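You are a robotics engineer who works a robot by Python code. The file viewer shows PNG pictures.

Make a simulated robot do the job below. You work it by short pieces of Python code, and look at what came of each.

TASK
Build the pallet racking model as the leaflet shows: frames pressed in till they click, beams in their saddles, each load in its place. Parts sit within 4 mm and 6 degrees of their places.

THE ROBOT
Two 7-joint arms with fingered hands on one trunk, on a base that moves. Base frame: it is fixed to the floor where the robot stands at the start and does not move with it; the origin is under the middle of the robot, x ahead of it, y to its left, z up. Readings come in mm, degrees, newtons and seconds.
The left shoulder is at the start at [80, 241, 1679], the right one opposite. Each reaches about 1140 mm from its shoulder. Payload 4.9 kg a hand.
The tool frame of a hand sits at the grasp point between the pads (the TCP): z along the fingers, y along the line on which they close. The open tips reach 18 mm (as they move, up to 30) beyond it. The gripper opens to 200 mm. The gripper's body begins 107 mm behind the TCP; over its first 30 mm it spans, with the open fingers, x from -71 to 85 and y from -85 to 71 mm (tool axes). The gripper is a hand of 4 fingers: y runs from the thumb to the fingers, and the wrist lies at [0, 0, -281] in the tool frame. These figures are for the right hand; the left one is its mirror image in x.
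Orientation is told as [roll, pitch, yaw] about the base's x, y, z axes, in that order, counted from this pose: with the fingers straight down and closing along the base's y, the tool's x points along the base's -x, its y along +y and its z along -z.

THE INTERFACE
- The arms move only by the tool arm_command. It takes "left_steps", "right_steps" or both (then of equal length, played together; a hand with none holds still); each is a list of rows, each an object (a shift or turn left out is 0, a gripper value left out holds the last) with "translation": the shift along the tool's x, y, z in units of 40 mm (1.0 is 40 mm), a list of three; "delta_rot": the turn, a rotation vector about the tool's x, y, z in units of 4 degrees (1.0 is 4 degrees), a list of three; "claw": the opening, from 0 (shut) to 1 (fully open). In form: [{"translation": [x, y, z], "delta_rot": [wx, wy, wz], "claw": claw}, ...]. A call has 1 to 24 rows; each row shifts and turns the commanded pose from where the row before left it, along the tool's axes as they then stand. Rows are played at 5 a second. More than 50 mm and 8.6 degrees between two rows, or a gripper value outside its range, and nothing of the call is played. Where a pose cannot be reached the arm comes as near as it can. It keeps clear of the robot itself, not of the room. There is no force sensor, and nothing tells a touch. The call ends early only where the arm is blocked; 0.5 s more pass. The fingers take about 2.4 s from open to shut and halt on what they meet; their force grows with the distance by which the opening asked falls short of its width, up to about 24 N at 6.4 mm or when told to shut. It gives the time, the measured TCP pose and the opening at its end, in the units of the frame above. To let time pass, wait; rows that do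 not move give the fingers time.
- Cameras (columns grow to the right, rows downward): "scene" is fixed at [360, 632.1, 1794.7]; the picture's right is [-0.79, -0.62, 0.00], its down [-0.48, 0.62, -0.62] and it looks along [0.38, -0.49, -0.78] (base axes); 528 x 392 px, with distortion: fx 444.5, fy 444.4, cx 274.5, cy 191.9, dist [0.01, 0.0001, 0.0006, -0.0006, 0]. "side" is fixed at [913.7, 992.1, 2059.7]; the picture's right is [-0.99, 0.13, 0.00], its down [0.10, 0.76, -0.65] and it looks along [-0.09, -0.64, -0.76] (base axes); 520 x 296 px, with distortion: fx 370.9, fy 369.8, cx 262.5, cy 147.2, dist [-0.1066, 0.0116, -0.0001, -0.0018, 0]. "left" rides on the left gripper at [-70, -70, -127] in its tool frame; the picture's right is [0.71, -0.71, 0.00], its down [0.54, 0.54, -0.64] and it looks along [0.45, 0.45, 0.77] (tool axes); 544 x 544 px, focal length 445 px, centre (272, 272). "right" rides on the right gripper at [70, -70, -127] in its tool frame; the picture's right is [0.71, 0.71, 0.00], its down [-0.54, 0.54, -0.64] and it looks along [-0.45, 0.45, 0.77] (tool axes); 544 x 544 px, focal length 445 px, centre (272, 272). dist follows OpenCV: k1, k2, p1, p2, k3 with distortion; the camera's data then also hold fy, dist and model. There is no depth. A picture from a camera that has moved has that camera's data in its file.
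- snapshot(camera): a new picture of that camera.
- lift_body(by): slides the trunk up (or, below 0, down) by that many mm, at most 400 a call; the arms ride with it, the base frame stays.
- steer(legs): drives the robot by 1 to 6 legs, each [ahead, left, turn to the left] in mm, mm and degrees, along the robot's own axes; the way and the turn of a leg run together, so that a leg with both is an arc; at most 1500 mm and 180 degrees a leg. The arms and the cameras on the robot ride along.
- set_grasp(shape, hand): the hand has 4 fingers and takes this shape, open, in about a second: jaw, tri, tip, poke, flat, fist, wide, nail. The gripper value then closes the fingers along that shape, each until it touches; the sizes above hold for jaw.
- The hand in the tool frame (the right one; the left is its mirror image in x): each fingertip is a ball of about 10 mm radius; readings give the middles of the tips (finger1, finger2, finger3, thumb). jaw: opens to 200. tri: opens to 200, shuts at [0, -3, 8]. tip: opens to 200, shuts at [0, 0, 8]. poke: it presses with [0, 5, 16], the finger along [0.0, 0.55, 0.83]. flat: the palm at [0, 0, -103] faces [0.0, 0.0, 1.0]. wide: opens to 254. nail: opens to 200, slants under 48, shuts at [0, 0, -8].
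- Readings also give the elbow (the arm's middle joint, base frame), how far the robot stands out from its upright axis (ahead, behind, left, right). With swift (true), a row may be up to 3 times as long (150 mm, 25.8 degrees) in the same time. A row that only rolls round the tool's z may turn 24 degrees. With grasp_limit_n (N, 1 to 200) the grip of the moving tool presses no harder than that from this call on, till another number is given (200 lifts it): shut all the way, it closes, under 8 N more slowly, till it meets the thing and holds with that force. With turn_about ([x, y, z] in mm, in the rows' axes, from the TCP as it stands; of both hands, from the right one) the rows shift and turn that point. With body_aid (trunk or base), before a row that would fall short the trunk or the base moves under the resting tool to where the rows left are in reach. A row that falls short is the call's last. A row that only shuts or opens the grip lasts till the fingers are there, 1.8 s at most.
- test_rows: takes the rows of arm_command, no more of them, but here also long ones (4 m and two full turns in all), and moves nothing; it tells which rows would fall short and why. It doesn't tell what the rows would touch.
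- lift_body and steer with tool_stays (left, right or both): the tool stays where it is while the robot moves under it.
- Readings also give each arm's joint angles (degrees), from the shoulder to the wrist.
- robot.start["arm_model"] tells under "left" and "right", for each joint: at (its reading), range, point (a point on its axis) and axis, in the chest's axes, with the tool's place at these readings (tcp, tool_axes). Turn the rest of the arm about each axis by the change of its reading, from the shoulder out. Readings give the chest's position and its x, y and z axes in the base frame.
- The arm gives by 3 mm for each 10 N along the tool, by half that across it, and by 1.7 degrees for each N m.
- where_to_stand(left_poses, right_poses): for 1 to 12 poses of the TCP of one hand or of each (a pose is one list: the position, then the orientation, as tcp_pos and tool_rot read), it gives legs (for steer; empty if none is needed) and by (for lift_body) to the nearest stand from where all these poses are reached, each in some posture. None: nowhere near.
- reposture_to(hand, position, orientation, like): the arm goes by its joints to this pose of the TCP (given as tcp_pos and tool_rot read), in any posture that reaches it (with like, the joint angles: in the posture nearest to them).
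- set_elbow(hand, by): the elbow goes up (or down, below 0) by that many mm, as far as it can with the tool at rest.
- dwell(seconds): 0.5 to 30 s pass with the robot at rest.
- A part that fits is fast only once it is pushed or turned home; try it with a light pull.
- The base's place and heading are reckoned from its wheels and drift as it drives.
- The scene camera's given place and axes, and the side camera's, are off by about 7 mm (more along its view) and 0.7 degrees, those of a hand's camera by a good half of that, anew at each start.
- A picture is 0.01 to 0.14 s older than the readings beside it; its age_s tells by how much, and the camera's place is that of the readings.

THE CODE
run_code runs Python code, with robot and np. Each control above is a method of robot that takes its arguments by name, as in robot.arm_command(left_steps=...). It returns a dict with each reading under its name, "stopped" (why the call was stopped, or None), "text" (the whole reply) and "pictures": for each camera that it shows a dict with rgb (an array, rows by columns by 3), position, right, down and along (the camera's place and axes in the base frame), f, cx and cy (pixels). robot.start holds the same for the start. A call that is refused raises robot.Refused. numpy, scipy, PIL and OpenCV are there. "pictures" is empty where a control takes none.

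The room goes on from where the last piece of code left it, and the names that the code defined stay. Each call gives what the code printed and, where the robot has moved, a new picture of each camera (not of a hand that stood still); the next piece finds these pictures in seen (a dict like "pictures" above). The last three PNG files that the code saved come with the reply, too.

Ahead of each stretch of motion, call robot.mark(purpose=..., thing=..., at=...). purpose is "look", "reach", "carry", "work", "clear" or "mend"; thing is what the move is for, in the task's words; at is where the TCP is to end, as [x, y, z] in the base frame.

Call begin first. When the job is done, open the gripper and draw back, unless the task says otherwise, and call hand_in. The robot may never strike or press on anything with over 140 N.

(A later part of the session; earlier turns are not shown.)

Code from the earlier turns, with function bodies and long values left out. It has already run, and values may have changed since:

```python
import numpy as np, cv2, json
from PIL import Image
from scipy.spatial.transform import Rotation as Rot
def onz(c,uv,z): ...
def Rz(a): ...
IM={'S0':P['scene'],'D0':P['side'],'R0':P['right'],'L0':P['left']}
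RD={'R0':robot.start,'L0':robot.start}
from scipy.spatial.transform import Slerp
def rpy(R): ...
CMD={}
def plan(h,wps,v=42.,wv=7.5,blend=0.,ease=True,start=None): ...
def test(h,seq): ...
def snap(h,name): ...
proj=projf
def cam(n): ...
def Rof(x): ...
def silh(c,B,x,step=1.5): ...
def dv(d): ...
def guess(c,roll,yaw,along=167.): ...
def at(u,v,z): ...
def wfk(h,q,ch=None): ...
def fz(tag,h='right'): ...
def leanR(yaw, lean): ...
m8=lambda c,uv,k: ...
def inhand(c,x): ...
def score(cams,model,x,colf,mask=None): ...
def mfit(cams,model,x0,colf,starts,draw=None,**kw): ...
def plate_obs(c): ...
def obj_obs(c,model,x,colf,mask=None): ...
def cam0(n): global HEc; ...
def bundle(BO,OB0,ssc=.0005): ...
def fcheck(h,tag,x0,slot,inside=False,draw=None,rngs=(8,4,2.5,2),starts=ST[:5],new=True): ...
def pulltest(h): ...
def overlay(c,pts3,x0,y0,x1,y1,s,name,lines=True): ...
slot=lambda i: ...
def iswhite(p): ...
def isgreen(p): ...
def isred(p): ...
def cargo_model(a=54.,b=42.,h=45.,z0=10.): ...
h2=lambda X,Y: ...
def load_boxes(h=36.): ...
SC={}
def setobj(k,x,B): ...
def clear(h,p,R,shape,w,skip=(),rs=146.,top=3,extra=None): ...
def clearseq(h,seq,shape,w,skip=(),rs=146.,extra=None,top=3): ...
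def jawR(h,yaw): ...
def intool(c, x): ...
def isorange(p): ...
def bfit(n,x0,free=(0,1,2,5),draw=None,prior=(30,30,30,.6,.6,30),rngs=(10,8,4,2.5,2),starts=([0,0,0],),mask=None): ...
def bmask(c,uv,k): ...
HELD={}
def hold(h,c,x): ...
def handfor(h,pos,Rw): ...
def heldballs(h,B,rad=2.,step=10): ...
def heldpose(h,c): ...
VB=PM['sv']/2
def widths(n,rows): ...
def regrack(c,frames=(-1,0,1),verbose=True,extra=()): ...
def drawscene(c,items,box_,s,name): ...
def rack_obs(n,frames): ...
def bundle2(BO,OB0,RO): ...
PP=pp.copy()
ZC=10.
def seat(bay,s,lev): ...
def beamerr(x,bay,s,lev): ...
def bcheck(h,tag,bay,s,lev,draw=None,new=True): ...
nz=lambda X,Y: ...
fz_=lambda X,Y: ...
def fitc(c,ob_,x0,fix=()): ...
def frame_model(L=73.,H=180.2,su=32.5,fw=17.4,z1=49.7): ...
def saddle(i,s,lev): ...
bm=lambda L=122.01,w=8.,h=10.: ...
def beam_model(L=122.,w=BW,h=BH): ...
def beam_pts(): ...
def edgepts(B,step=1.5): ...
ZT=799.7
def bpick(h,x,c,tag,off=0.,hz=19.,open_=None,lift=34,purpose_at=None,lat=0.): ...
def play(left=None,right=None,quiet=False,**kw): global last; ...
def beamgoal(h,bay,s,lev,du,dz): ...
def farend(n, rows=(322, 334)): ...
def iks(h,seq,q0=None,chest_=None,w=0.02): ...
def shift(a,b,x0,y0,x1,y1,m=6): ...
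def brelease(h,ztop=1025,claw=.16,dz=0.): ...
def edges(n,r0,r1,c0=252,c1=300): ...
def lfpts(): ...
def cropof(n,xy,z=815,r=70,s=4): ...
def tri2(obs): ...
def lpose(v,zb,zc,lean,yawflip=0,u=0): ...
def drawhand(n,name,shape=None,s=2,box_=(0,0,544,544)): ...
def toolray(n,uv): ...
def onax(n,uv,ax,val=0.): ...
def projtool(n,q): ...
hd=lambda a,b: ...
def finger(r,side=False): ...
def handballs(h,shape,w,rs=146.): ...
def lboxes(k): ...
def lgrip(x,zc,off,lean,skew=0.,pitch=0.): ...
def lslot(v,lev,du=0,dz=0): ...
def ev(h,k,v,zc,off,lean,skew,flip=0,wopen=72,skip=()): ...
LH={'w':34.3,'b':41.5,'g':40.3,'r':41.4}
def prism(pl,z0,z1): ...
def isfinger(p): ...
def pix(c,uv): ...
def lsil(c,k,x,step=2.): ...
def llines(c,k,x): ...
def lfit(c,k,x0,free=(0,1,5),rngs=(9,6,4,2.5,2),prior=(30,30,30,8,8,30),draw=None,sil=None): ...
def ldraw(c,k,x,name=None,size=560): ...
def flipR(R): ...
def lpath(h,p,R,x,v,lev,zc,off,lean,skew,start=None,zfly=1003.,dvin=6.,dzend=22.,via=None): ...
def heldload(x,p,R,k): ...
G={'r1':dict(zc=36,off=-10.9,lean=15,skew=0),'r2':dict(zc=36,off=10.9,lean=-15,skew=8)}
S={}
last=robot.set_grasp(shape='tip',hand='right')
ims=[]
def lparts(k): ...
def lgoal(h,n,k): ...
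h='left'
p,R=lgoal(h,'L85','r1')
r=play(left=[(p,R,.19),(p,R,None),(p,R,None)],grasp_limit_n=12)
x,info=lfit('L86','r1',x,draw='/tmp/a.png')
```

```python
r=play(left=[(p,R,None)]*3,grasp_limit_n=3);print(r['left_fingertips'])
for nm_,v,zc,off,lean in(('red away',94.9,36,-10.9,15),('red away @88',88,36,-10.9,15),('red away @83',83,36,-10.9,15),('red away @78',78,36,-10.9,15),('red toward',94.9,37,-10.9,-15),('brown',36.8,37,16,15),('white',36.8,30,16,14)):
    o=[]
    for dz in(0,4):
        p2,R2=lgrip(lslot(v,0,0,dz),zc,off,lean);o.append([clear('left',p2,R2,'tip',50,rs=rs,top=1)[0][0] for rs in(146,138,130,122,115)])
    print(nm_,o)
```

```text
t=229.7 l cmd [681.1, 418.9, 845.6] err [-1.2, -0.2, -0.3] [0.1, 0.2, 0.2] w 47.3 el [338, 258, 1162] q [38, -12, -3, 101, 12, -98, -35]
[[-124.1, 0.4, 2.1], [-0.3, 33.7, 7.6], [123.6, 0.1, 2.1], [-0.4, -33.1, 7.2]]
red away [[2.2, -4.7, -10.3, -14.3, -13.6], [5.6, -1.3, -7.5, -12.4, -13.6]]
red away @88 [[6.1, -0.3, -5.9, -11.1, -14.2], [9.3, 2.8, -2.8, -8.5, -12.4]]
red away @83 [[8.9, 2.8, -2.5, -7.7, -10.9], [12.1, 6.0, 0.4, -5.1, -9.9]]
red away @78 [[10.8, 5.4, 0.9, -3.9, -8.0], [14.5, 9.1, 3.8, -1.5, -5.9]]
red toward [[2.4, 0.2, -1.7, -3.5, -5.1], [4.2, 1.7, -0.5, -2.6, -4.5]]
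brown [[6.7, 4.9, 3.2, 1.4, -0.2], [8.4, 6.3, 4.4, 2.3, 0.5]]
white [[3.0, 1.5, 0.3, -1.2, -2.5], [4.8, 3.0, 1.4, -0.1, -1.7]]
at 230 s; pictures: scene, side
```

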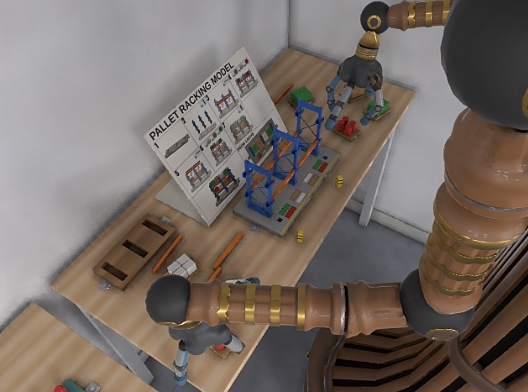

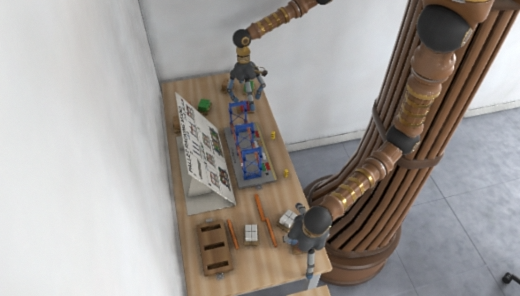

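```python
r=play(left=[(p,R,.228),(p,R,None),(p,R,None)]);print(r['left_fingertips'])
```

```text
t=230.5 l cmd [681.1, 418.9, 845.6] err [-1.1, -0.2, -0.2] [0.1, 0.2, 0.2] w 46.3 el [338, 258, 1162] q [38, -12, -3, 101, 12, -98, -35]
[[-130.8, 0.0, -1.4], [-0.3, 33.7, 7.6], [130.9, -0.3, -1.4], [-0.4, -33.1, 7.2]]
at 231 s; pictures: scene, side
```

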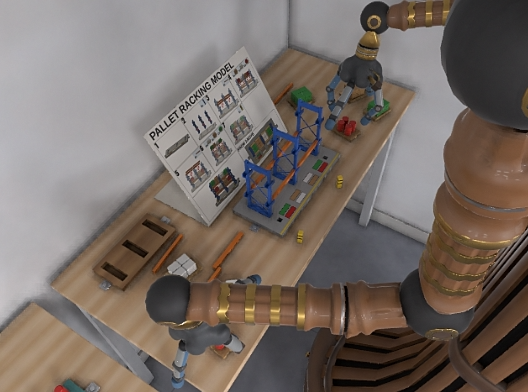

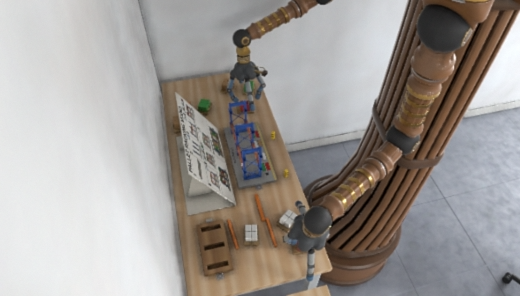

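```python
for lean in(-16,-17,-18,-19):
  for zc in(37,38):
    p1,R1=lgrip(SC['r1'][0],zc,-11.5,lean);p2,R2=lgrip(lslot(94,0,0,1),zc,-11.5,lean)
    print(lean,zc,clear('left',p1,R1,'tip',54,skip=('r1',),top=2),[clear('left',p2,R2,'tip',50,rs=rs,top=2) for rs in(130,)],[clear('left',p2,R2,'tip',50,rs=rs,top=1)[0][0] for rs in(146,124)])
# r2: which skew and side works with that lean
for fl in(0,1):
  for skew in(-12,-8,0,8,10,12,15):
    for lean in(14,17): print(fl,skew,lean,ev('right','r2',-94.9,37.5,11.5,lean,skew,flip=fl,wopen=62)[0])
```

```text
-16 37 [(8.8, 'table', 'f[-1, 0]2'), (16.0, 'w2', 'f[-1, 0]2')] [[(0.9, 'frame0', 'f[-1, 0]0'), (13.3, 'frame1', 'f[1, 0]0')]] [4.6, -0.5]
-16 38 [(9.8, 'table', 'f[-1, 0]2'), (16.4, 'w2', 'f[-1, 0]2')] [[(1.1, 'frame0', 'f[-1, 0]0'), (13.9, 'frame1', 'f[1, 0]0')]] [5.1, -0.3]
-17 37 [(6.2, 'table', 'f[-1, 0]2'), (14.8, 'w2', 'f[-1, 0]2')] [[(1.8, 'frame0', 'f[-1, 0]0'), (12.9, 'frame1', 'f[1, 0]0')]] [5.1, 0.6]
-17 38 [(7.2, 'table', 'f[-1, 0]2'), (15.2, 'w2', 'f[-1, 0]2')] [[(2.1, 'frame0', 'f[-1, 0]0'), (13.6, 'frame1', 'f[1, 0]0')]] [5.5, 0.7]
-18 37 [(3.7, 'table', 'f[-1, 0]2'), (13.8, 'w2', 'f[-1, 0]2')] [[(2.5, 'frame0', 'f[-1, 0]0'), (12.6, 'frame1', 'f[1, 0]0')]] [5.8, 1.4]
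-18 38 [(4.7, 'table', 'f[-1, 0]2'), (14.1, 'w2', 'f[-1, 0]2')] [[(2.8, 'frame0', 'f[-1, 0]0'), (13.4, 'frame1', 'f[1, 0]0')]] [6.2, 1.6]
-19 37 [(1.1, 'table', 'f[-1, 0]2'), (12.6, 'w2', 'f[-1, 0]2')] [[(3.6, 'frame0', 'f[-1, 0]0'), (12.5, 'frame1', 'f[1, 0]0')]] [6.3, 2.4]
-19 38 [(2.1, 'table', 'f[-1, 0]2'), (13.0, 'w2', 'f[-1, 0]2')] [[(3.7, 'frame0', 'f[-1, 0]0'), (13.3, 'frame1', 'f[1, 0]0')]] [6.7, 2.5]
0 -12 14 (0.1, 'plate', 'f[1, 0]2')
0 -12 17 (-7.6, 'plate', 'f[1, 0]2')
0 -8 14 (-6.2, 'frame-1', 'f[1, 0]1')
0 -8 17 (-7.6, 'plate', 'f[1, 0]2')
0 0 14 (-13.0, 'frame-1', 'f[1, 0]1')
0 0 17 (-13.2, 'frame-1', 'f[1, 0]1')
0 8 14 (0.1, 'plate', 'f[1, 0]2')
0 8 17 (-7.6, 'plate', 'f[1, 0]2')
0 10 14 (0.1, 'plate', 'f[1, 0]2')
0 10 17 (-7.6, 'plate', 'f[1, 0]2')
0 12 14 (0.1, 'plate', 'f[1, 0]2')
0 12 17 (-7.6, 'plate', 'f[1, 0]2')
0 15 14 (0.1, 'plate', 'f[1, 0]2')
0 15 17 (-7.6, 'plate', 'f[1, 0]2')
1 -12 14 (-25.9, 'g1', 'f[1, 0]2')
1 -12 17 (-24.9, 'g1', 'f[1, 0]2')
1 -8 14 (-25.9, 'g1', 'f[1, 0]2')
1 -8 17 (-24.9, 'g1', 'f[1, 0]2')
1 0 14 (-8.6, 'g1', 'f[1, 0]2')
1 0 17 (-10.4, 'g1', 'f[1, 0]1')
1 8 14 (9.2, 'g1', 'f[1, 0]1')
1 8 17 (6.7, 'table', 'f[1, 0]2')
1 10 14 (13.5, 'g1', 'f[1, 0]1')
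1 10 17 (6.7, 'table', 'f[1, 0]2')
1 12 14 (14.4, 'table', 'f[1, 0]2')
1 12 17 (6.7, 'table', 'f[1, 0]2')
1 15 14 (14.4, 'table', 'f[1, 0]2')
1 15 17 (6.7, 'table', 'f[1, 0]2')
at 231 s; pictures: none, as the robot has not moved
```

```python
G={'r1':dict(zc=37.5,off=11.3,lean=17.5,skew=0),'r2':dict(zc=37.5,off=-11.3,lean=-17.5,skew=8)}
print('other table edge',onz(cam('L85'),np.array([[290,478],[400,403],[478,352]]),ZT).round(),onz(cam('L76'),np.array([[120,297],[200,335],[298,373]]),ZT).round(),onz(cam('L59'),np.array([[296,331],[180,275]]),ZT).round())
x,info=lfit('L86','r1',SC['r1'][0]);setobj('r1',x,lboxes('r1'))
for h_,k,v in(('left','r1',-94.4),('right','r2',94.4)):
    x=SC[k][0];p,R=lgrip(x,**G[k]);g_=G[k]
    print(h_,(p+R@[146*(1 if h_=='left' else -1),0,-13]).round(),clear(h_,p,R,'tip',60,skip=(k,),top=3))
    s3=lpath(h_,p,R,x,v,0,g_['zc'],g_['off'],g_['lean'],g_['skew'],start=(p,R),dvin=14,dzend=16)
    sv=CMD[h_];CMD[h_]=[p,R];print(len(s3),[clearseq(h_,s3,'tip',48,rs=rs,skip=(k,'table'),extra=heldload(x,p,R,k),top=4) for rs in(122,)]);CMD[h_]=sv
    al=[(p,R,None)]+s3[1::2]+s3[-1:];print(len(al),test(h_,al)[:400])
```

```text
other table edge [[864. 596. 800.]
 [739. 580. 800.]
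 [673. 572. 800.]] [[853. 579. 800.]
 [766. 574. 800.]
 [648. 556. 800.]] [[641. 561. 800.]
 [800. 576. 800.]]
left [682. 584. 815.] [(24.6, 'table', 'f[1, 0]2'), (54.7, 'B2', 'f[0, 1]2'), (59.5, 'w2', 'f[-1, 0]2')]
26 [[(-3.9, 'frame1', 'held', 13), (9.6, 'frame0', 'held', 17), (10.4, 'frame-1', 'held', 22), (16.1, 'beamRR0', 'held', 25)]]
15 every row is in reach
left fingertips at the last pose, as now bent (base frame): [[866.0, -221.0, 979.0], [885.0, -97.0, 931.0], [837.0, 26.0, 902.0], [819.0, -105.0, 931.0]]
right [ 826. -471.  815.] [(5.4, 'table', 'f[-1, 0]2'), (8.2, 'g1', 'f[-1, 0]1'), (19.2, 'frame-1', 'f[1, 0]2')]
21 [[(-3.5, 'frame-1', 'held', 8), (0.9, 'g1', 'f[-1, 0]2', 0), (9.6, 'frame0', 'held', 12), (10.4, 'frame1', 'f[1, 0]1', 20)]]
12 every row is in reach
right fingertips at the last pose, as now bent (base frame): [[801.0, 164.0, 997.0], [881.0, 47.0, 934.0], [872.0, -106.0, 910.0], [789.0, 23.0, 933.0]]
at 231 s; pictures: scene, side
```

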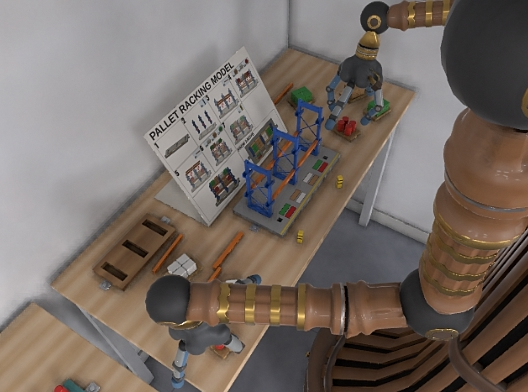

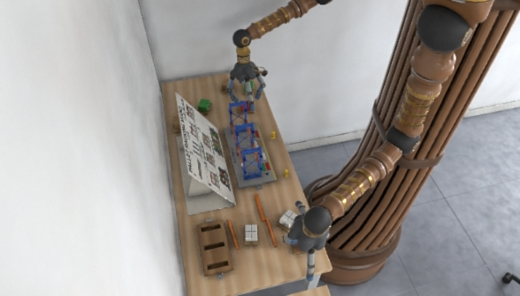

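```python
G['r2']['skew']=9
x,info=lfit('R85','r2',SC['r2'][0]);setobj('r2',x,lboxes('r2'));print(x.round(1),info)
pl,Rl=lgoal('left','L86','r1');pr,Rr=lgoal('right','R85','r2');p0,R0=CMD['left']
sl_=[(p0,R0,.3),(p0,R0,None)]+plan('left',[(pl,Rl)],v=8)
sr_=plan('right',[(pr+[0,0,34],Rr,.31),(pr+[0,0,12],Rr),(pr,Rr)],v=[12,12,7],ease=False)+[(pr,Rr,None)]
print(clearseq('right',sr_,'tip',66,skip=('r2',)),len(sl_),len(sr_))
robot.mark(purpose='reach',thing='red load',at=pr.tolist())
r=play(left=sl_,right=sr_,grasp_limit_n=200)
snap('left','L87');snap('right','R87');ims=[]
for h_,n,k in(('left','L87','r1'),('right','R87','r2')):
    x,info=lfit(n,k,SC[k][0]);c_=cam(n);print(n,k,x.round(1).tolist(),info,'contact in load',((c_['tp']+c_['tR']@[0,0,ZC]-x[:3])@Rof(x)).round(1));ims.append(ldraw(c_,k,x));setobj(k,x,lboxes(k))
Image.fromarray(np.hstack(ims)).save('/tmp/a.png')
```

```text
[ 814.7 -313.9  799.7    0.     0.    -3.5] n=[165] inl=130 med=0.34
[(5.6, 'table', 'f[-1, 0]2', 5), (9.2, 'g1', 'f[-1, 0]1', 5), (12.5, 'frame-1', 'f[1, 0]2', 0)] 6 7
 t=232.3 l cmd [681.3, 440.4, 846.9] err [-1.8, 0.4, -0.7] [0.4, -0.0, -0.2] w 59.5 el [354, 269, 1162] q [39, -10, 0, 99, 14, -100, -38]
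 t=232.3 r cmd [813.4, -327.7, 846.9] err [0.5, -0.4, 1.3] [0.0, -0.2, 0.2] w 62.2 el [449, -493, 1282] q [84, 45, -111, 84, 63, -68, 4]
L87 r1 [680.4, 425.4, 799.7, 0.0, 0.0, -1.0] n=[216] inl=173 med=0.39 contact in load [-1.  12.4 37. ]
R87 r2 [815.5, -314.0, 799.7, 0.0, 0.0, -3.5] n=[207] inl=154 med=0.51 contact in load [ -0.1 -11.   38.6]
at 232 s; pictures: scene, right, left, side, a.png
```

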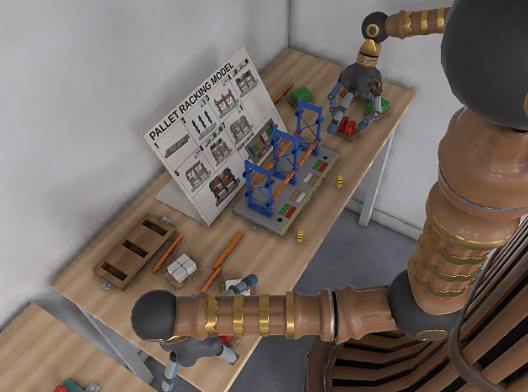

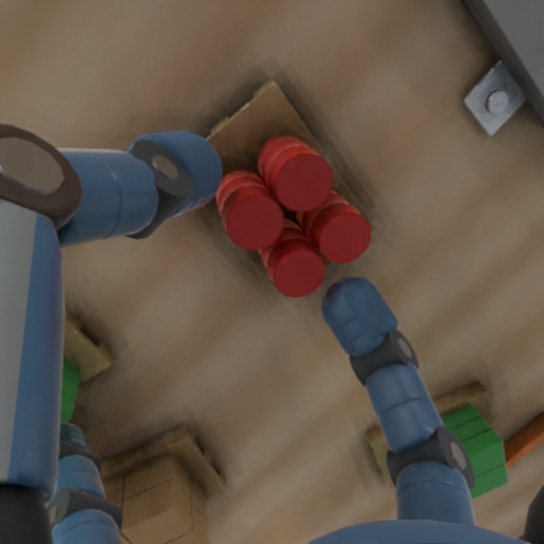

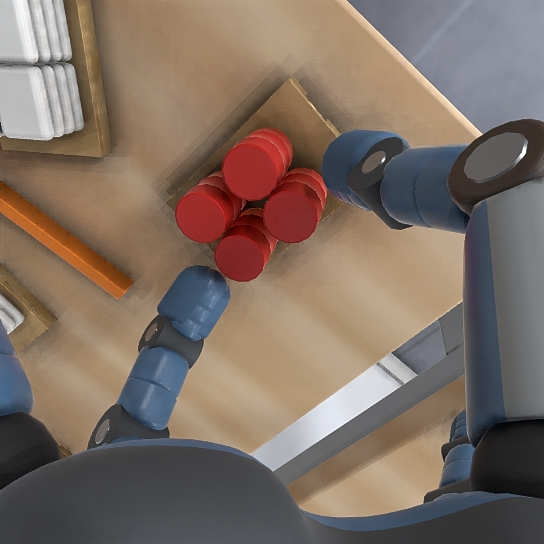

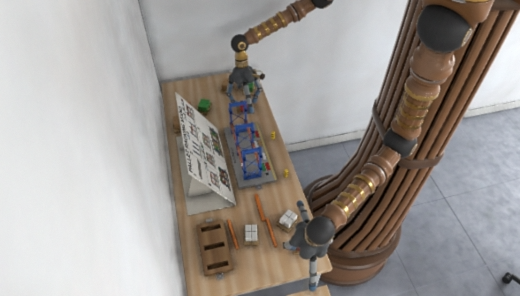

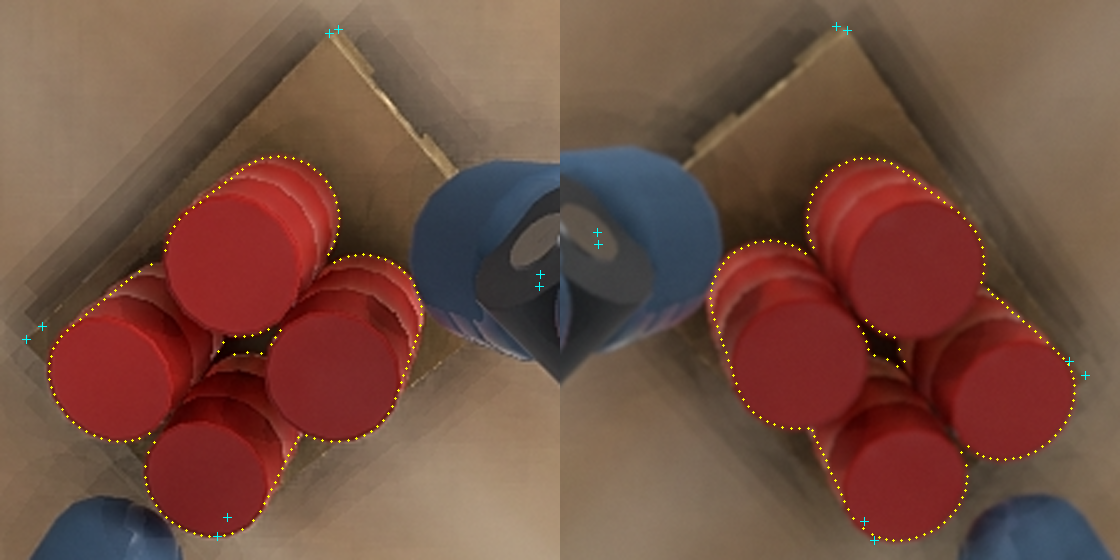

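```python
pr=CMD['right'][0]+[0,0,-2.3];Rr=CMD['right'][1]
r=play(right=[(pr,Rr,None),(pr,Rr,.2),(pr,Rr,None),(pr,Rr,None)],grasp_limit_n=4.5);print(r['right_fingertips'])
robot.mark(purpose='carry',thing='red load',at=lgrip(lslot(94.9,0),**G['r2'])[0].tolist())
r=play(right=[(pr+[0,0,z],Rr,None) for z in(2,6,13,22)]);print(r['right_fingertips'])
snap('right','R88');x0=SC['r2'][0]+[0,0,22,0,0,0]
x,info=lfit('R88','r2',x0,free=range(6),draw='/tmp/a.png');c_=cam('R88');print(x.round(1).tolist(),info,'contact in load',((c_['tp']+c_['tR']@[0,0,ZC]-x[:3])@Rof(x)).round(1))
```

```text
t=234.2 r cmd [813.4, -327.7, 844.6] err [0.9, 1.1, 1.6] [-0.1, -0.2, 0.2] w 45.3 el [445, -490, 1280] q [84, 45, -112, 84, 62, -68, 4]
[[131.5, 0.1, -3.3], [0.0, 34.2, 8.2], [-135.0, -0.2, -4.0], [-0.3, -31.2, 8.4]]
 t=235.4 r cmd [813.4, -327.7, 866.6] err [1.3, 1.0, 1.0] [-0.1, -0.2, 0.2] w 45.2 el [445, -499, 1291] q [85, 46, -112, 87, 63, -69, 6]
[[124.3, 0.0, 1.8], [0.0, 34.2, 8.2], [-124.3, 0.2, 2.1], [-0.3, -31.2, 8.4]]
[816.4, -314.6, 823.1, -1.1, -0.7, -3.6] n=[185] inl=151 med=0.42 contact in load [ -0.9 -10.5  34.2]
at 235 s; pictures: scene, right, side, a.png
```

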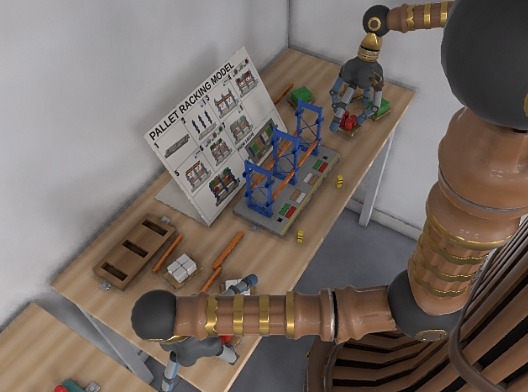

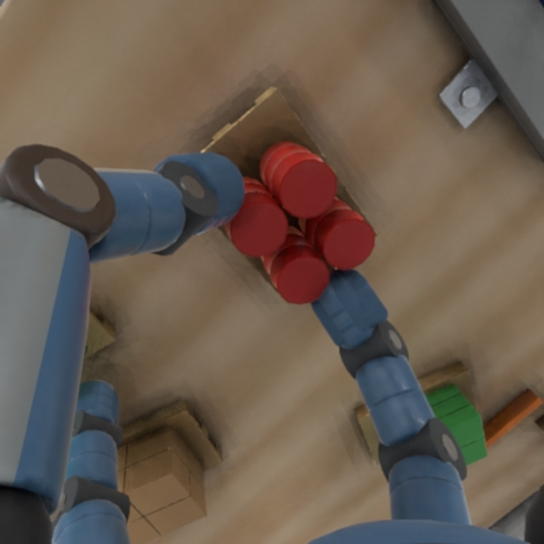

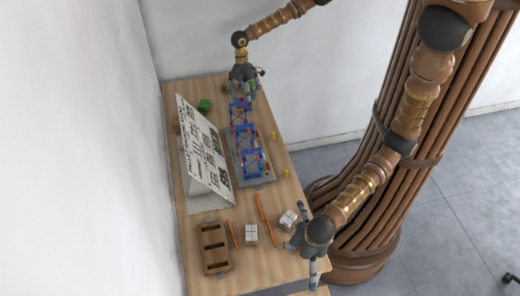

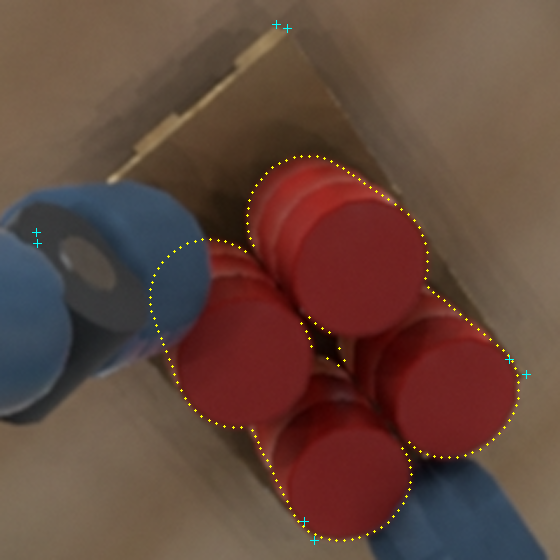

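```python
h='right';k='r2'
x,info=lfit('R88','r2',np.r_[816,-314.3,821.0,0,0,-3.5],free=range(6),prior=(30,30,.05,8,8,30));print(x.round(1).tolist(),info);hold(h,c_,x)
def lhand(h,v,lev,du=0,dz=0):
    s=lslot(v,lev,du,dz);x=heldpose(h,{'tp':CMD[h][0],'tR':CMD[h][1]});yaw=s[5]+(180 if globals().get('LFLIP') else 0);return handfor(h,s[:3],Rz(yaw))
def lerr(x,v,lev):
    s=lslot(v,lev);Rr_=Rz(PP[3]).T@Rof(x);e=Rot.from_matrix(Rr_ if Rr_[0,0]>0 else Rr_@Rz(180)).as_euler('xyz',degrees=True);return np.r_[(x[:3]-s[:3])@Rz(PP[3]),e].round(1)
def lballs(h,k):
    hp,hR=HELD[h];B=lboxes(k);q=np.vstack([edgepts(B[:1],8)[0]]+[[[a,b,c_] for a in bb[:,0] for b in bb[:,1] for c_ in bb[:,2]] for bb in B]);return np.c_[hp+q@hR.T,np.zeros(len(q))]
LFLIP=0
p0,R0=CMD[h];g,Rg=lhand(h,94.9-12,0,0,15);top=lhand(h,94.9-14,0,0,126)[0];print(g,rpy(Rg),top)
sq=plan(h,[(p0+[-2,0,40],R0),([p0[0]-4,p0[1]+6,1010],R0),([p0[0]+8,p0[1]+70,top[2]+2],Rg),(top,Rg),(g+dv([0,-2,35]),Rg),(g,Rg)],v=[22,34,34,38,26,16],blend=.55)
print(len(sq),clearseq(h,sq,'tip',46,rs=124,skip=(k,'table'),extra=lballs(h,k),top=5))
```

```text
[816.5, -314.6, 823.1, -1.1, -0.7, -3.6] n=[185] inl=150 med=0.42
[834.81006868  35.79407678 936.3325288 ] [ -0.32015062  18.62529531 -74.11689311] [ 835.04232797   33.80760865 1047.3325288 ]
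21 [(5.5, 'g1', 'f[-1, 0]2', 0), (6.4, 'frame-1', 'f[-1, 0]2', 12), (10.2, 'frame1', 'held', 17), (10.3, 'beamRR0', 'f[-1, 0]2', 20), (10.5, 'frame0', 'held', 13)]
at 235 s; pictures: none, as the robot has not moved
```

```python
x,info=lfit('R88','r2',np.r_[816,-314.3,821.5,0,0,-3.5],free=(0,1,3,4,5));print(x.round(1).tolist(),info);hold(h,c_,x)
g,Rg=lhand(h,94.9-12,0,0,15);top=lhand(h,94.9-14,0,0,128)[0]
sq=plan(h,[(p0+[0,0,40],R0),([p0[0]-4,p0[1]+6,1010],R0),([p0[0]+8,p0[1]+70,top[2]+2],Rg),(top,Rg),(g+dv([0,-2,35]),Rg),(g,Rg)],v=[22,34,34,38,26,16],blend=.55)
r=play(right=sq);print(r['right_fingertips']);del SC[k]
def lcheck(h,tag,k,v,lev,draw='/tmp/a.png',free=(0,1,3,4,5)):
    n=h[0].upper()+tag;snap(h,n);cr=regrack(cam(n));xa=heldpose(h,cr);x,info=lfit(cr,k,xa,free=free,rngs=(5,3,2))
    print(n,'fit',lerr(x,v,lev).tolist(),info,'| by hold',lerr(xa,v,lev).tolist())
    rs=np.abs(np.array(last[h+'_fingertips'])[[0,2],0]);print('  rs',rs,clear(h,cr['tp'],cr['tR'],'tip',48,rs=rs.min(),top=2))
    if draw:
        I=cv2.resize(cr['rgb'],None,fx=2,fy=2,interpolation=cv2.INTER_CUBIC).copy()
        for xx,B in [SC['frame%d'%i] for i in(-1,0,1)]:
            for p_ in silh(cr,B,xx,3.)[1]: cv2.circle(I,tuple(np.round((p_+.5)*2-.5).astype(int)),1,(0,255,0),-1)
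        for p_ in proj(cr,x[:3]+np.vstack([lsil(cr,k,x,3)[0],llines(cr,k,x)[0][::2]])@Rof(x).T): cv2.circle(I,tuple(np.round((p_+.5)*2-.5).astype(int)),1,(255,255,0),-1)
        Image.fromarray(I).save(draw)
    return x,cr
x,cr=lcheck(h,'89',k,94.9,0)
```

```text
[816.9, -314.5, 821.5, -1.0, 0.3, -3.2] n=[172] inl=135 med=0.31
 t=241.0 r cmd [833.5, 35.6, 938.0] err [-0.3, 0.7, -1.5] [0.1, -0.2, 0.1] w 45.2 el [596, -371, 1262] q [48, 40, -103, 96, 53, -75, 38]
[[124.3, 0.0, 1.8], [0.0, 34.2, 8.2], [-123.6, -0.6, 2.1], [0.5, -29.3, 8.3]]
  rack [202, 0, 320, 201] [0.44, 0.05, -0.13, -0.17, -0.06, -0.05] [0.18, 0.63, 0.46]
R89 fit [0.8, -12.4, 14.0, -1.4, -0.7, -0.4] n=[147] inl=124 med=0.29 | by hold [0.5, -11.4, 14.0, -0.2, -0.2, 0.2]
  rs [124.3 123.6] [(10.9, 'frame0', 'f[-1, 0]0'), (11.4, 'frame1', 'f[1, 0]1')]
at 241 s; pictures: scene, right, side, a.png
```

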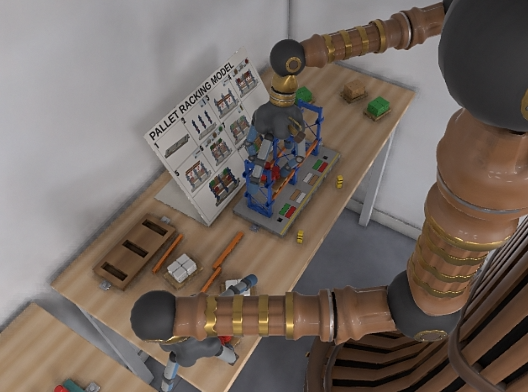

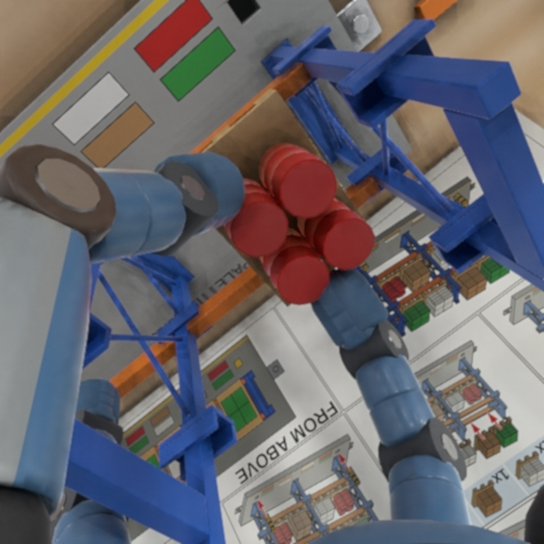

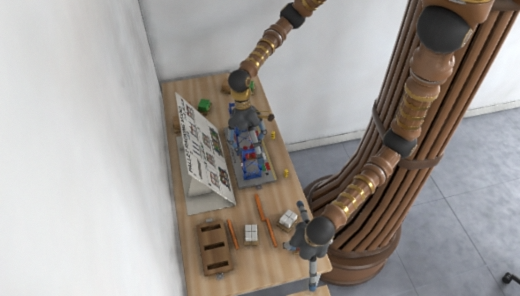

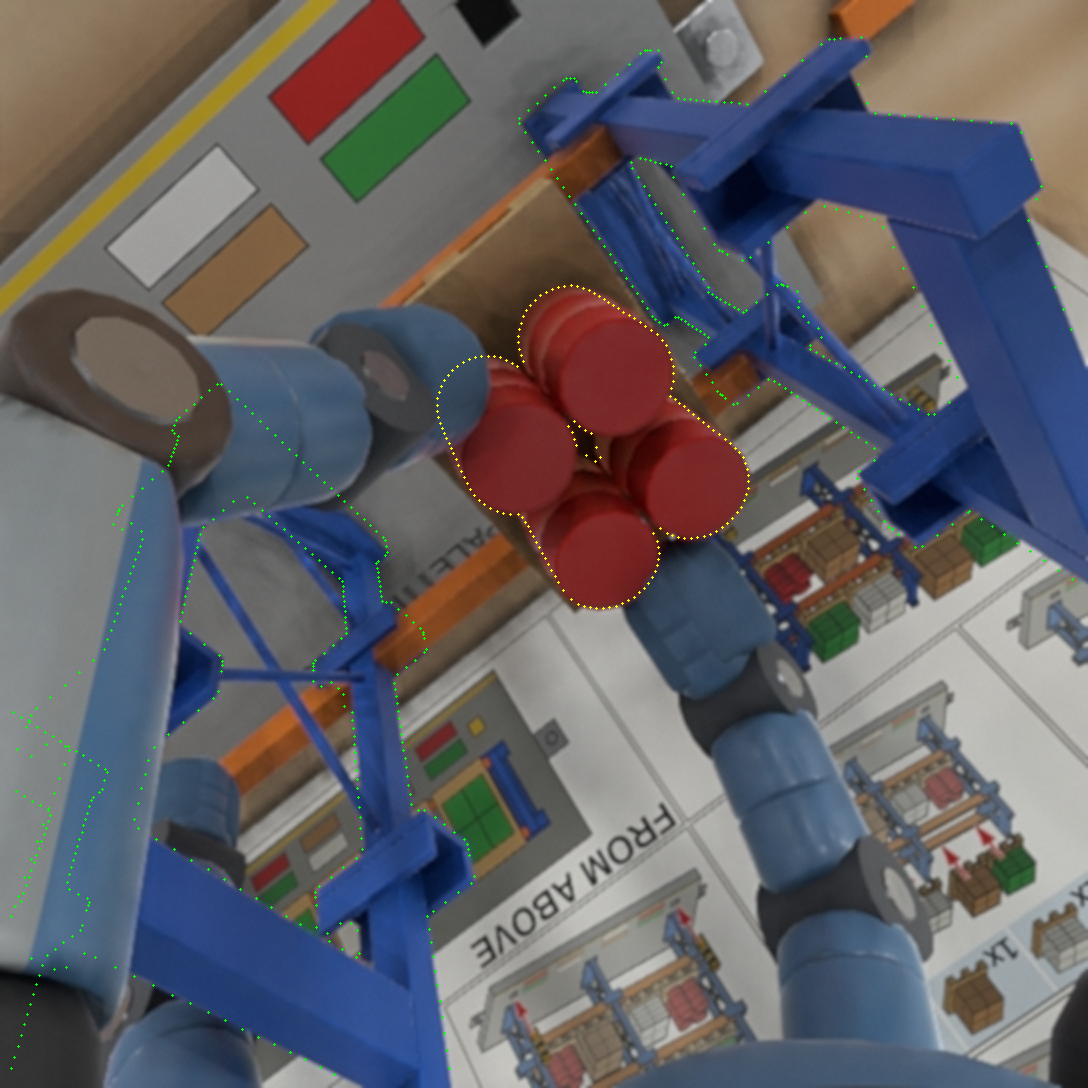

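```python
hold(h,cr,x)
e=cr['tp']-CMD[h][0];print(e)
for vv in(94.9,94.2,93.5):
  for dz in(0,1.5):
    g,Rg=lhand(h,vv,0,0,dz);print(vv,dz,rpy(Rg).round(1),[clear(h,g,Rg,'tip',48,rs=rs,top=2) for rs in(124,135,146)])
```

```text
[ 0.33203633  0.72694423 -0.99779106]
94.9 0 [  0.5  19.6 -73.6] [[(-0.6, 'frame0', 'f[-1, 0]0'), (1.0, 'beamRR0', 'f[-1, 0]2')], [(-0.3, 'beamRR0', 'f[-1, 0]2'), (1.1, 'frame0', 'f[-1, 0]0')], [(0.7, 'beamRR0', 'f[-1, 0]2'), (2.9, 'frame0', 'f[-1, 0]0')]]
94.9 1.5 [  0.5  19.6 -73.6] [[(-0.2, 'frame0', 'f[-1, 0]0'), (1.3, 'beamRR0', 'f[-1, 0]2')], [(0.3, 'beamRR0', 'f[-1, 0]2'), (1.5, 'frame0', 'f[-1, 0]0')], [(1.9, 'beamRR0', 'f[-1, 0]2'), (3.4, 'frame0', 'f[-1, 0]0')]]
94.2 0 [  0.5  19.6 -73.6] [[(0.1, 'frame0', 'f[-1, 0]0'), (1.0, 'beamRR0', 'f[-1, 0]2')], [(-0.3, 'beamRR0', 'f[-1, 0]2'), (1.8, 'frame0', 'f[-1, 0]0')], [(0.7, 'beamRR0', 'f[-1, 0]2'), (3.6, 'frame0', 'f[-1, 0]0')]]
94.2 1.5 [  0.5  19.6 -73.6] [[(0.5, 'frame0', 'f[-1, 0]0'), (1.3, 'beamRR0', 'f[-1, 0]2')], [(0.3, 'beamRR0', 'f[-1, 0]2'), (2.1, 'frame0', 'f[-1, 0]0')], [(1.9, 'beamRR0', 'f[-1, 0]2'), (4.0, 'frame0', 'f[-1, 0]0')]]
93.5 0 [  0.5  19.6 -73.6] [[(0.7, 'frame0', 'f[-1, 0]0'), (1.0, 'beamRR0', 'f[-1, 0]2')], [(-0.3, 'beamRR0', 'f[-1, 0]2'), (2.4, 'frame0', 'f[-1, 0]0')], [(0.7, 'beamRR0', 'f[-1, 0]2'), (4.3, 'frame0', 'f[-1, 0]0')]]
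93.5 1.5 [  0.5  19.6 -73.6] [[(1.1, 'frame0', 'f[-1, 0]0'), (1.3, 'beamRR0', 'f[-1, 0]2')], [(0.3, 'beamRR0', 'f[-1, 0]2'), (2.8, 'frame0', 'f[-1, 0]0')], [(1.9, 'beamRR0', 'f[-1, 0]2'), (4.7, 'frame0', 'f[-1, 0]0')]]
at 241 s; pictures: none, as the robot has not moved
```

```python
p0,R0=CMD[h];xc=heldpose(h,{'tp':p0+e,'tR':R0});s=lslot(94.2,0,-.6,2.0);M=Rz(-1.0)
g=s[:3]+M@(p0-xc[:3]);Rg=M@R0;print(clear(h,g+e,Rg,'tip',48,rs=124,top=3),clear(h,g+e-[0,0,2],Rg,'tip',48,rs=135,top=3))
d=g-p0
r=play(right=[(p0+d*[f1,f1,f2],Rg,None) for f1,f2 in((.3,.1),(.7,.3),(.95,.6),(1,.85),(1,1))]);print(r['right_fingertips'])
x,cr=lcheck(h,'90',k,94.9,0,draw=None)
```

```text
[(-1.2, 'frame0', 'f[-1, 0]0'), (6.6, 'beamRR0', 'f[-1, 0]2'), (9.8, 'frame1', 'f[1, 0]0')] [(0.5, 'frame0', 'f[-1, 0]0'), (5.3, 'beamRR0', 'f[-1, 0]2'), (14.9, 'frame1', 'f[1, 0]0')]
 t=242.4 r cmd [830.7, 47.0, 926.0] err [-1.5, -1.8, 1.0] [-0.3, -0.2, 0.3] w 45.2 el [594, -364, 1253] q [47, 39, -103, 95, 51, -74, 39]
[[124.3, 0.0, 1.8], [0.0, 34.2, 8.2], [-123.6, -0.6, 2.1], [0.5, -29.3, 8.3]]
  rack [188, 0, 291, 228] [0.63, 0.05, -0.71, 0.11, -0.03, -0.08] [0.19, 0.57, 0.53]
R90 fit [-0.5, -2.6, 3.6, -1.5, -0.6, -1.4] n=[146] inl=121 med=0.30 | by hold [-0.4, -2.5, 3.6, -1.4, -0.6, -1.5]
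  rs [124.3 123.6] [(0.7, 'frame0', 'f[-1, 0]0'), (7.1, 'beamRR0', 'f[-1, 0]2')]
at 242 s; pictures: scene, right, side
```

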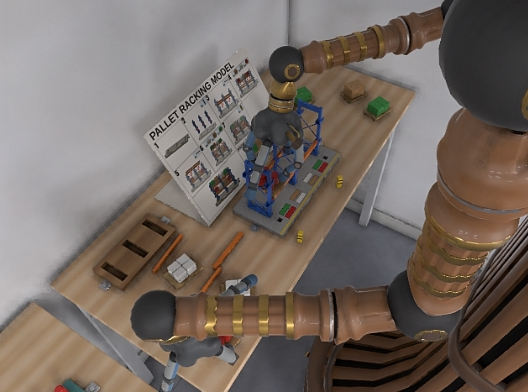

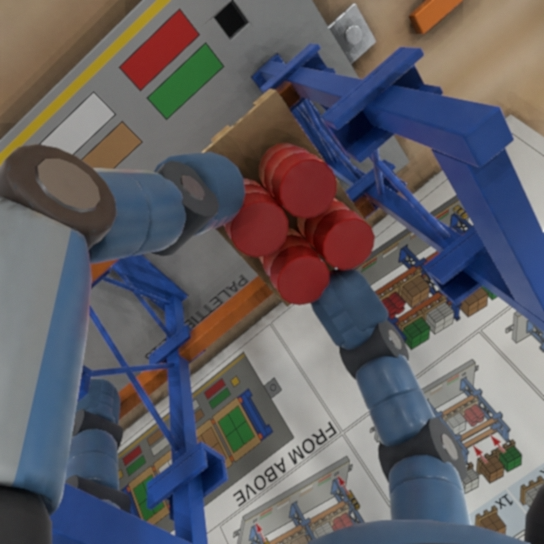

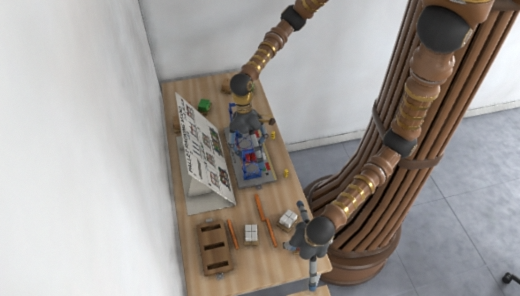

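```python
ims=[cv2.resize(IM[n]['rgb'][360:544,30:170],None,fx=3,fy=3,interpolation=cv2.INTER_CUBIC) for n in('R88','R89','R90')]
for I in ims:
    for yy in(57,150,240,330): cv2.line(I,(0,yy),(420,yy),(255,255,0),1)
    for xx in(120,270): cv2.line(I,(xx,0),(xx,552),(255,255,0),1)
Image.fromarray(np.hstack(ims)).save('/tmp/a.png')
print([(n,RD[n]['right_joint angles'],RD[n]['right_fingertips'][2]) for n in('R89','R90')])
```

```text
[('R89', [48.1, 40.1, -102.8, 96.5, 52.7, -74.6, 37.5], [-123.6, -0.6, 2.1]), ('R90', [47.1, 38.9, -102.6, 95.3, 51.3, -73.9, 38.7], [-123.6, -0.6, 2.1])]
at 242 s; pictures: a.png
```

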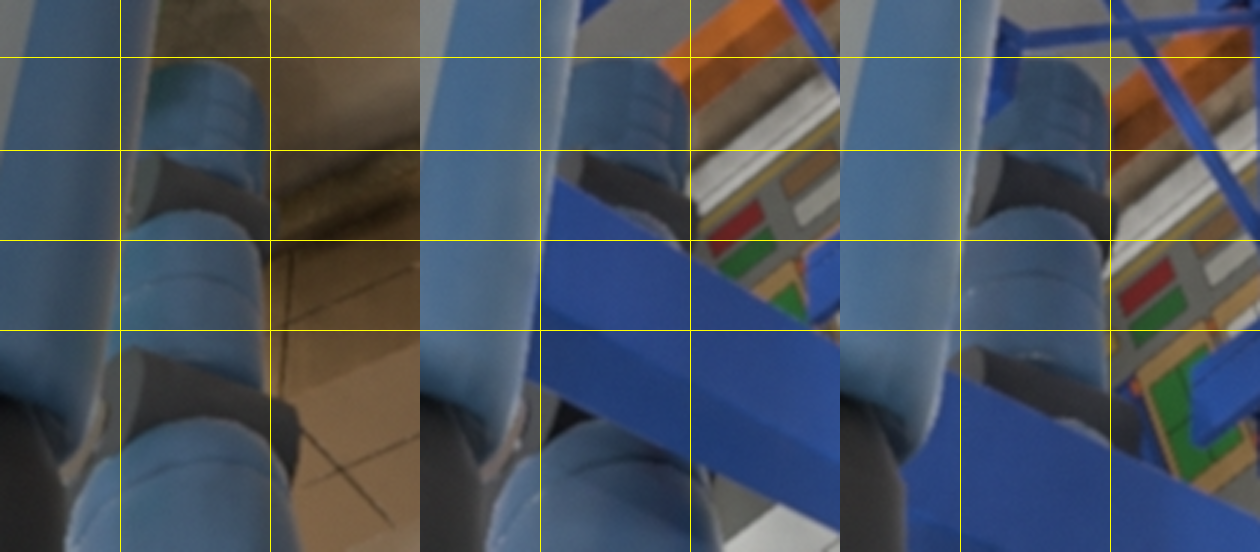

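```python
p0,R0=CMD[h]
r=play(right=[(p0+dv([0,1,-.5]),R0,.217),(p0+dv([0,1.8,-1.8]),R0,None),(p0+dv([0,1.8,-3]),R0,None)]);print(r['right_fingertips'])
x,cr=lcheck(h,'91',k,94.9,0,draw=None)
```

```text
t=243.4 r cmd [830.5, 48.7, 923.0] err [-0.1, -2.0, 1.8] [-0.3, -0.5, -0.0] w 45.2 el [593, -366, 1252] q [47, 39, -103, 95, 51, -74, 39]
[[124.3, 0.0, 1.8], [0.0, 34.2, 8.2], [-124.9, -0.6, 2.2], [0.5, -29.3, 8.3]]
  rack [185, 0, 289, 230] [0.66, -0.19, 0.19, 0.07, -0.07, -0.01] [0.23, 0.63, 0.62]
R91 fit [0.4, -2.5, 2.3, -1.8, -0.9, -1.8] n=[149] inl=121 med=0.33 | by hold [0.4, -2.2, 2.3, -1.5, -0.9, -1.7]
  rs [124.3 124.9] [(0.0, 'frame0', 'f[-1, 0]0'), (6.3, 'beamRR0', 'f[-1, 0]2')]
at 243 s; pictures: scene, side
```

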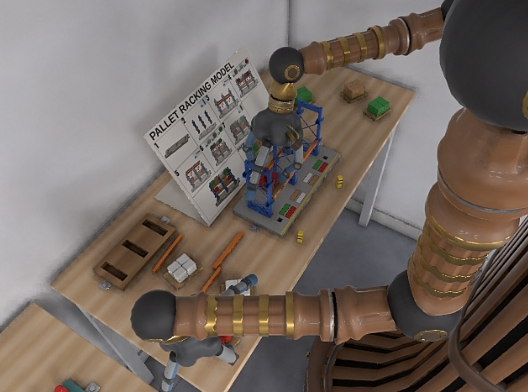

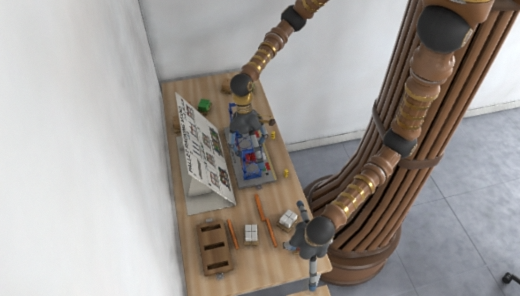

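```python
p0,R0=CMD[h]
robot.mark(purpose='clear',thing='red load',at=(p0+[0,0,130]).tolist())
r=play(right=[(p0,R0,.28),(p0,R0,None)],grasp_limit_n=200);print(r['right_fingertips'])
def lplaced(h,tag,k,v,lev,x0=None,draw=None):
    n=h[0].upper()+tag;snap(h,n);cr=regrack(cam(n));s=lslot(v,lev) if x0 is None else x0
    x,info=lfit(cr,k,s,free=(0,1,5),rngs=(9,6,4,2.5,2),draw=draw);x2,info2=lfit(cr,k,x,free=range(6),rngs=(3,2))
    print(n,'on beams',lerr(x,v,lev).tolist(),info,'| free',lerr(x2,v,lev).tolist(),info2);return x,cr
x,cr=lplaced(h,'92',k,94.9,0,draw='/tmp/a.png');print('true-cmd',((cr['tp']-CMD[h][0])@Rz(PP[3])).round(1))
for n in('R89','R90','R91'):
    c_=regrack(cam(n),verbose=False);print(n,((c_['tp']-RD[n]['cmd'][0])@Rz(PP[3])).round(1),np.degrees(Rot.from_matrix(c_['tR']@RD[n]['cmd'][1].T).as_rotvec()).round(2))
print(np.degrees(Rot.from_matrix(cr['tR']@CMD[h][1].T).as_rotvec()).round(2))
```

```text
t=244.7 r cmd [830.5, 48.7, 923.0] err [-0.1, -1.8, 1.8] [-0.3, -0.5, -0.0] w 54.2 el [593, -366, 1252] q [47, 39, -103, 95, 51, -74, 39]
[[124.3, 0.0, 1.8], [-0.3, 37.6, 8.4], [-125.3, 0.2, 1.1], [0.1, -36.9, 8.0]]
  rack [178, 0, 322, 229] [0.67, -0.18, 0.28, 0.07, -0.07, -0.0] [0.19, 0.64, 0.59]
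R92 on beams [0.2, -1.5, 0.0, 0.0, 0.0, -2.2] n=[165] inl=138 med=0.38 | free [-0.2, -1.2, 0.7, 0.4, -0.1, -2.1] n=[167] inl=142 med=0.27
true-cmd [ 1.1 -2.2  2.4]
R89 [ 0.4  0.7 -1. ] [-0.13 -0.25  0.2 ]
R90 [ 0.5 -1.   0.7] [-0.11 -0.22  0.13]
R91 [ 1.  -2.4  2.3] [-0.22 -0.49 -0.07]
[-0.2  -0.48 -0.05]
at 245 s; pictures: scene, right, side, a.png
```

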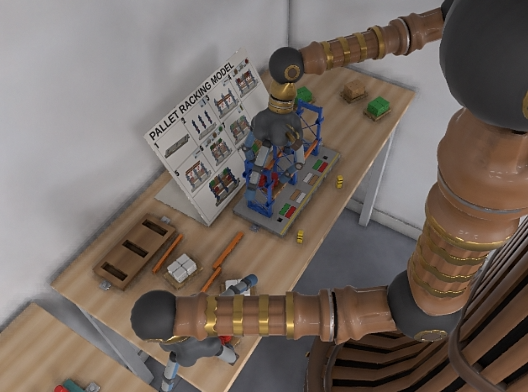

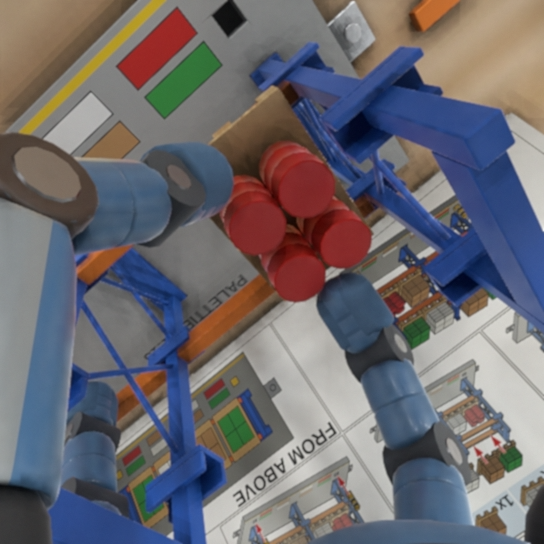

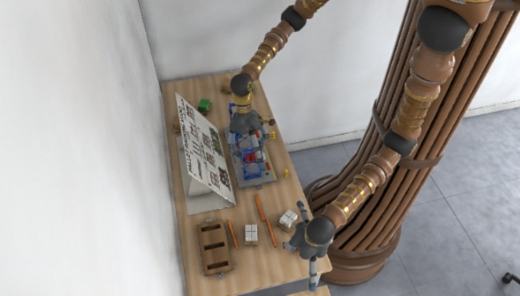

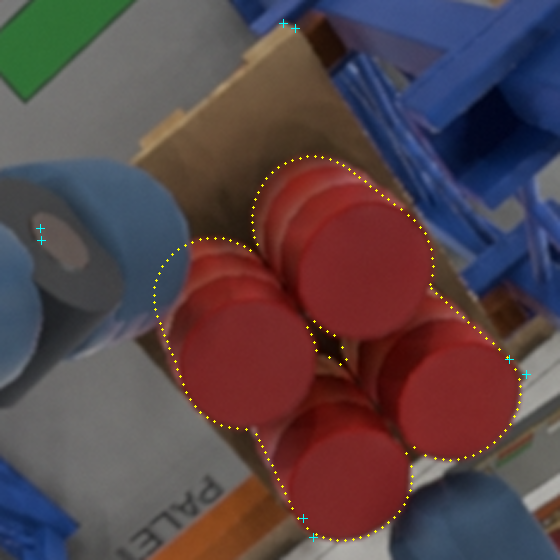

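```python
setobj('rL0',x,lboxes('r'))
xb1,info=lfit('R85','b1',SC['b1'][0]);print(xb1.round(1),info,lfit('R84','b1',SC['b1'][0])[0].round(1),lfit('R68','b1',SC['b1'][0])[0].round(1));setobj('b1',[890.5,-483.5,ZT,0,0,70.3],lboxes('b1'))
G['b1']=dict(zc=35.5,off=-15,lean=-15,skew=0)
pb,Rb=lgrip(SC['b1'][0],**G['b1']);p0,R0=CMD['right'];print(pb,rpy(Rb))
Rm=Slerp([0,1],Rot.from_matrix([R0,Rb]))
sr_=plan('right',[(p0+dv([0,-4,14]),R0,.33),(p0+dv([0,-12,60]),R0),(p0+dv([0,-16,135]),R0),([860,-280,1055],Rm(.6).as_matrix(),.38),(pb+[0,15,130],Rb),(pb+[0,0,45],Rb)],v=[12,24,34,44,40,24],blend=.5)
print(len(sr_),clearseq('right',sr_[1:],'tip',62,rs=124,top=4),clearseq('right',sr_[1:],'tip',76,rs=146,top=4))
al=sr_[1::2]+[sr_[-1],(pb,Rb,None)];print(test('right',al)[:300])
o=iks('right',sr_+[(pb,Rb)]);print([(q.round().astype(int).tolist(),el.round().tolist()) for q,e,el in o[::6]+o[-1:]])
print(clear('right',pb,Rb,'tip',70,skip=('b1',)),clear('right',pb,Rb,'tip',56,rs=124,skip=('b1',)))
```

```text
[ 892.5 -485.   799.7    0.     0.    70.2] n=[112] inl=102 med=0.28 [ 891.4 -485.5  799.7    0.     0.    69.9] [ 889.9 -488.1  799.7    0.     0.    69.8]
[ 907.05876325 -489.42889561  844.85925826] [ 1.59027734e-15  1.50000000e+01 -1.97000000e+01]
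23 [(1.7, 'frame0', 'f[-1, 0]0', 0), (5.3, 'rL0', 'f[0, 1]2', 0), (11.5, 'beamRR0', 'f[-1, 0]2', 0), (13.4, 'frame-1', 'f[-1, 0]2', 6)] [(7.6, 'frame0', 'f[-1, 0]0', 0), (11.8, 'rL0', 'f[0, 1]2', 0), (15.3, 'beamRR0', 'f[-1, 0]2', 0), (20.8, 'frame-1', 'f[-1, 0]2', 6)]
every row is in reach
right fingertips at the last pose, as now bent (base frame): [[794.0, -449.0, 875.0], [918.0, -454.0, 838.0], [1021.0, -530.0, 812.0], [894.0, -523.0, 838.0]]
[([47, 39, -102, 94, 52, -74, 38], [597.0, -363.0, 1256.0]), ([52, 47, -98, 109, 61, -86, 38], [610.0, -423.0, 1301.0]), ([68, 60, -101, 99, 75, -88, -12], [560.0, -532.0, 1378.0]), ([64, 63, -102, 67, 76, -83, -62], [593.0, -527.0, 1400.0]), ([52, 55, -101, 39, 77, -72, -76], [637.0, -450.0, 1348.0])]
[(9.8, 'table', 'f[-1, 0]2'), (45.1, 'g1', 'f[1, 0]2'), (56.8, 'wall', 'wrist')] [(1.0, 'table', 'f[-1, 0]2'), (24.9, 'g1', 'f[1, 0]2'), (56.8, 'wall', 'wrist')]
at 245 s; pictures: scene, side
```

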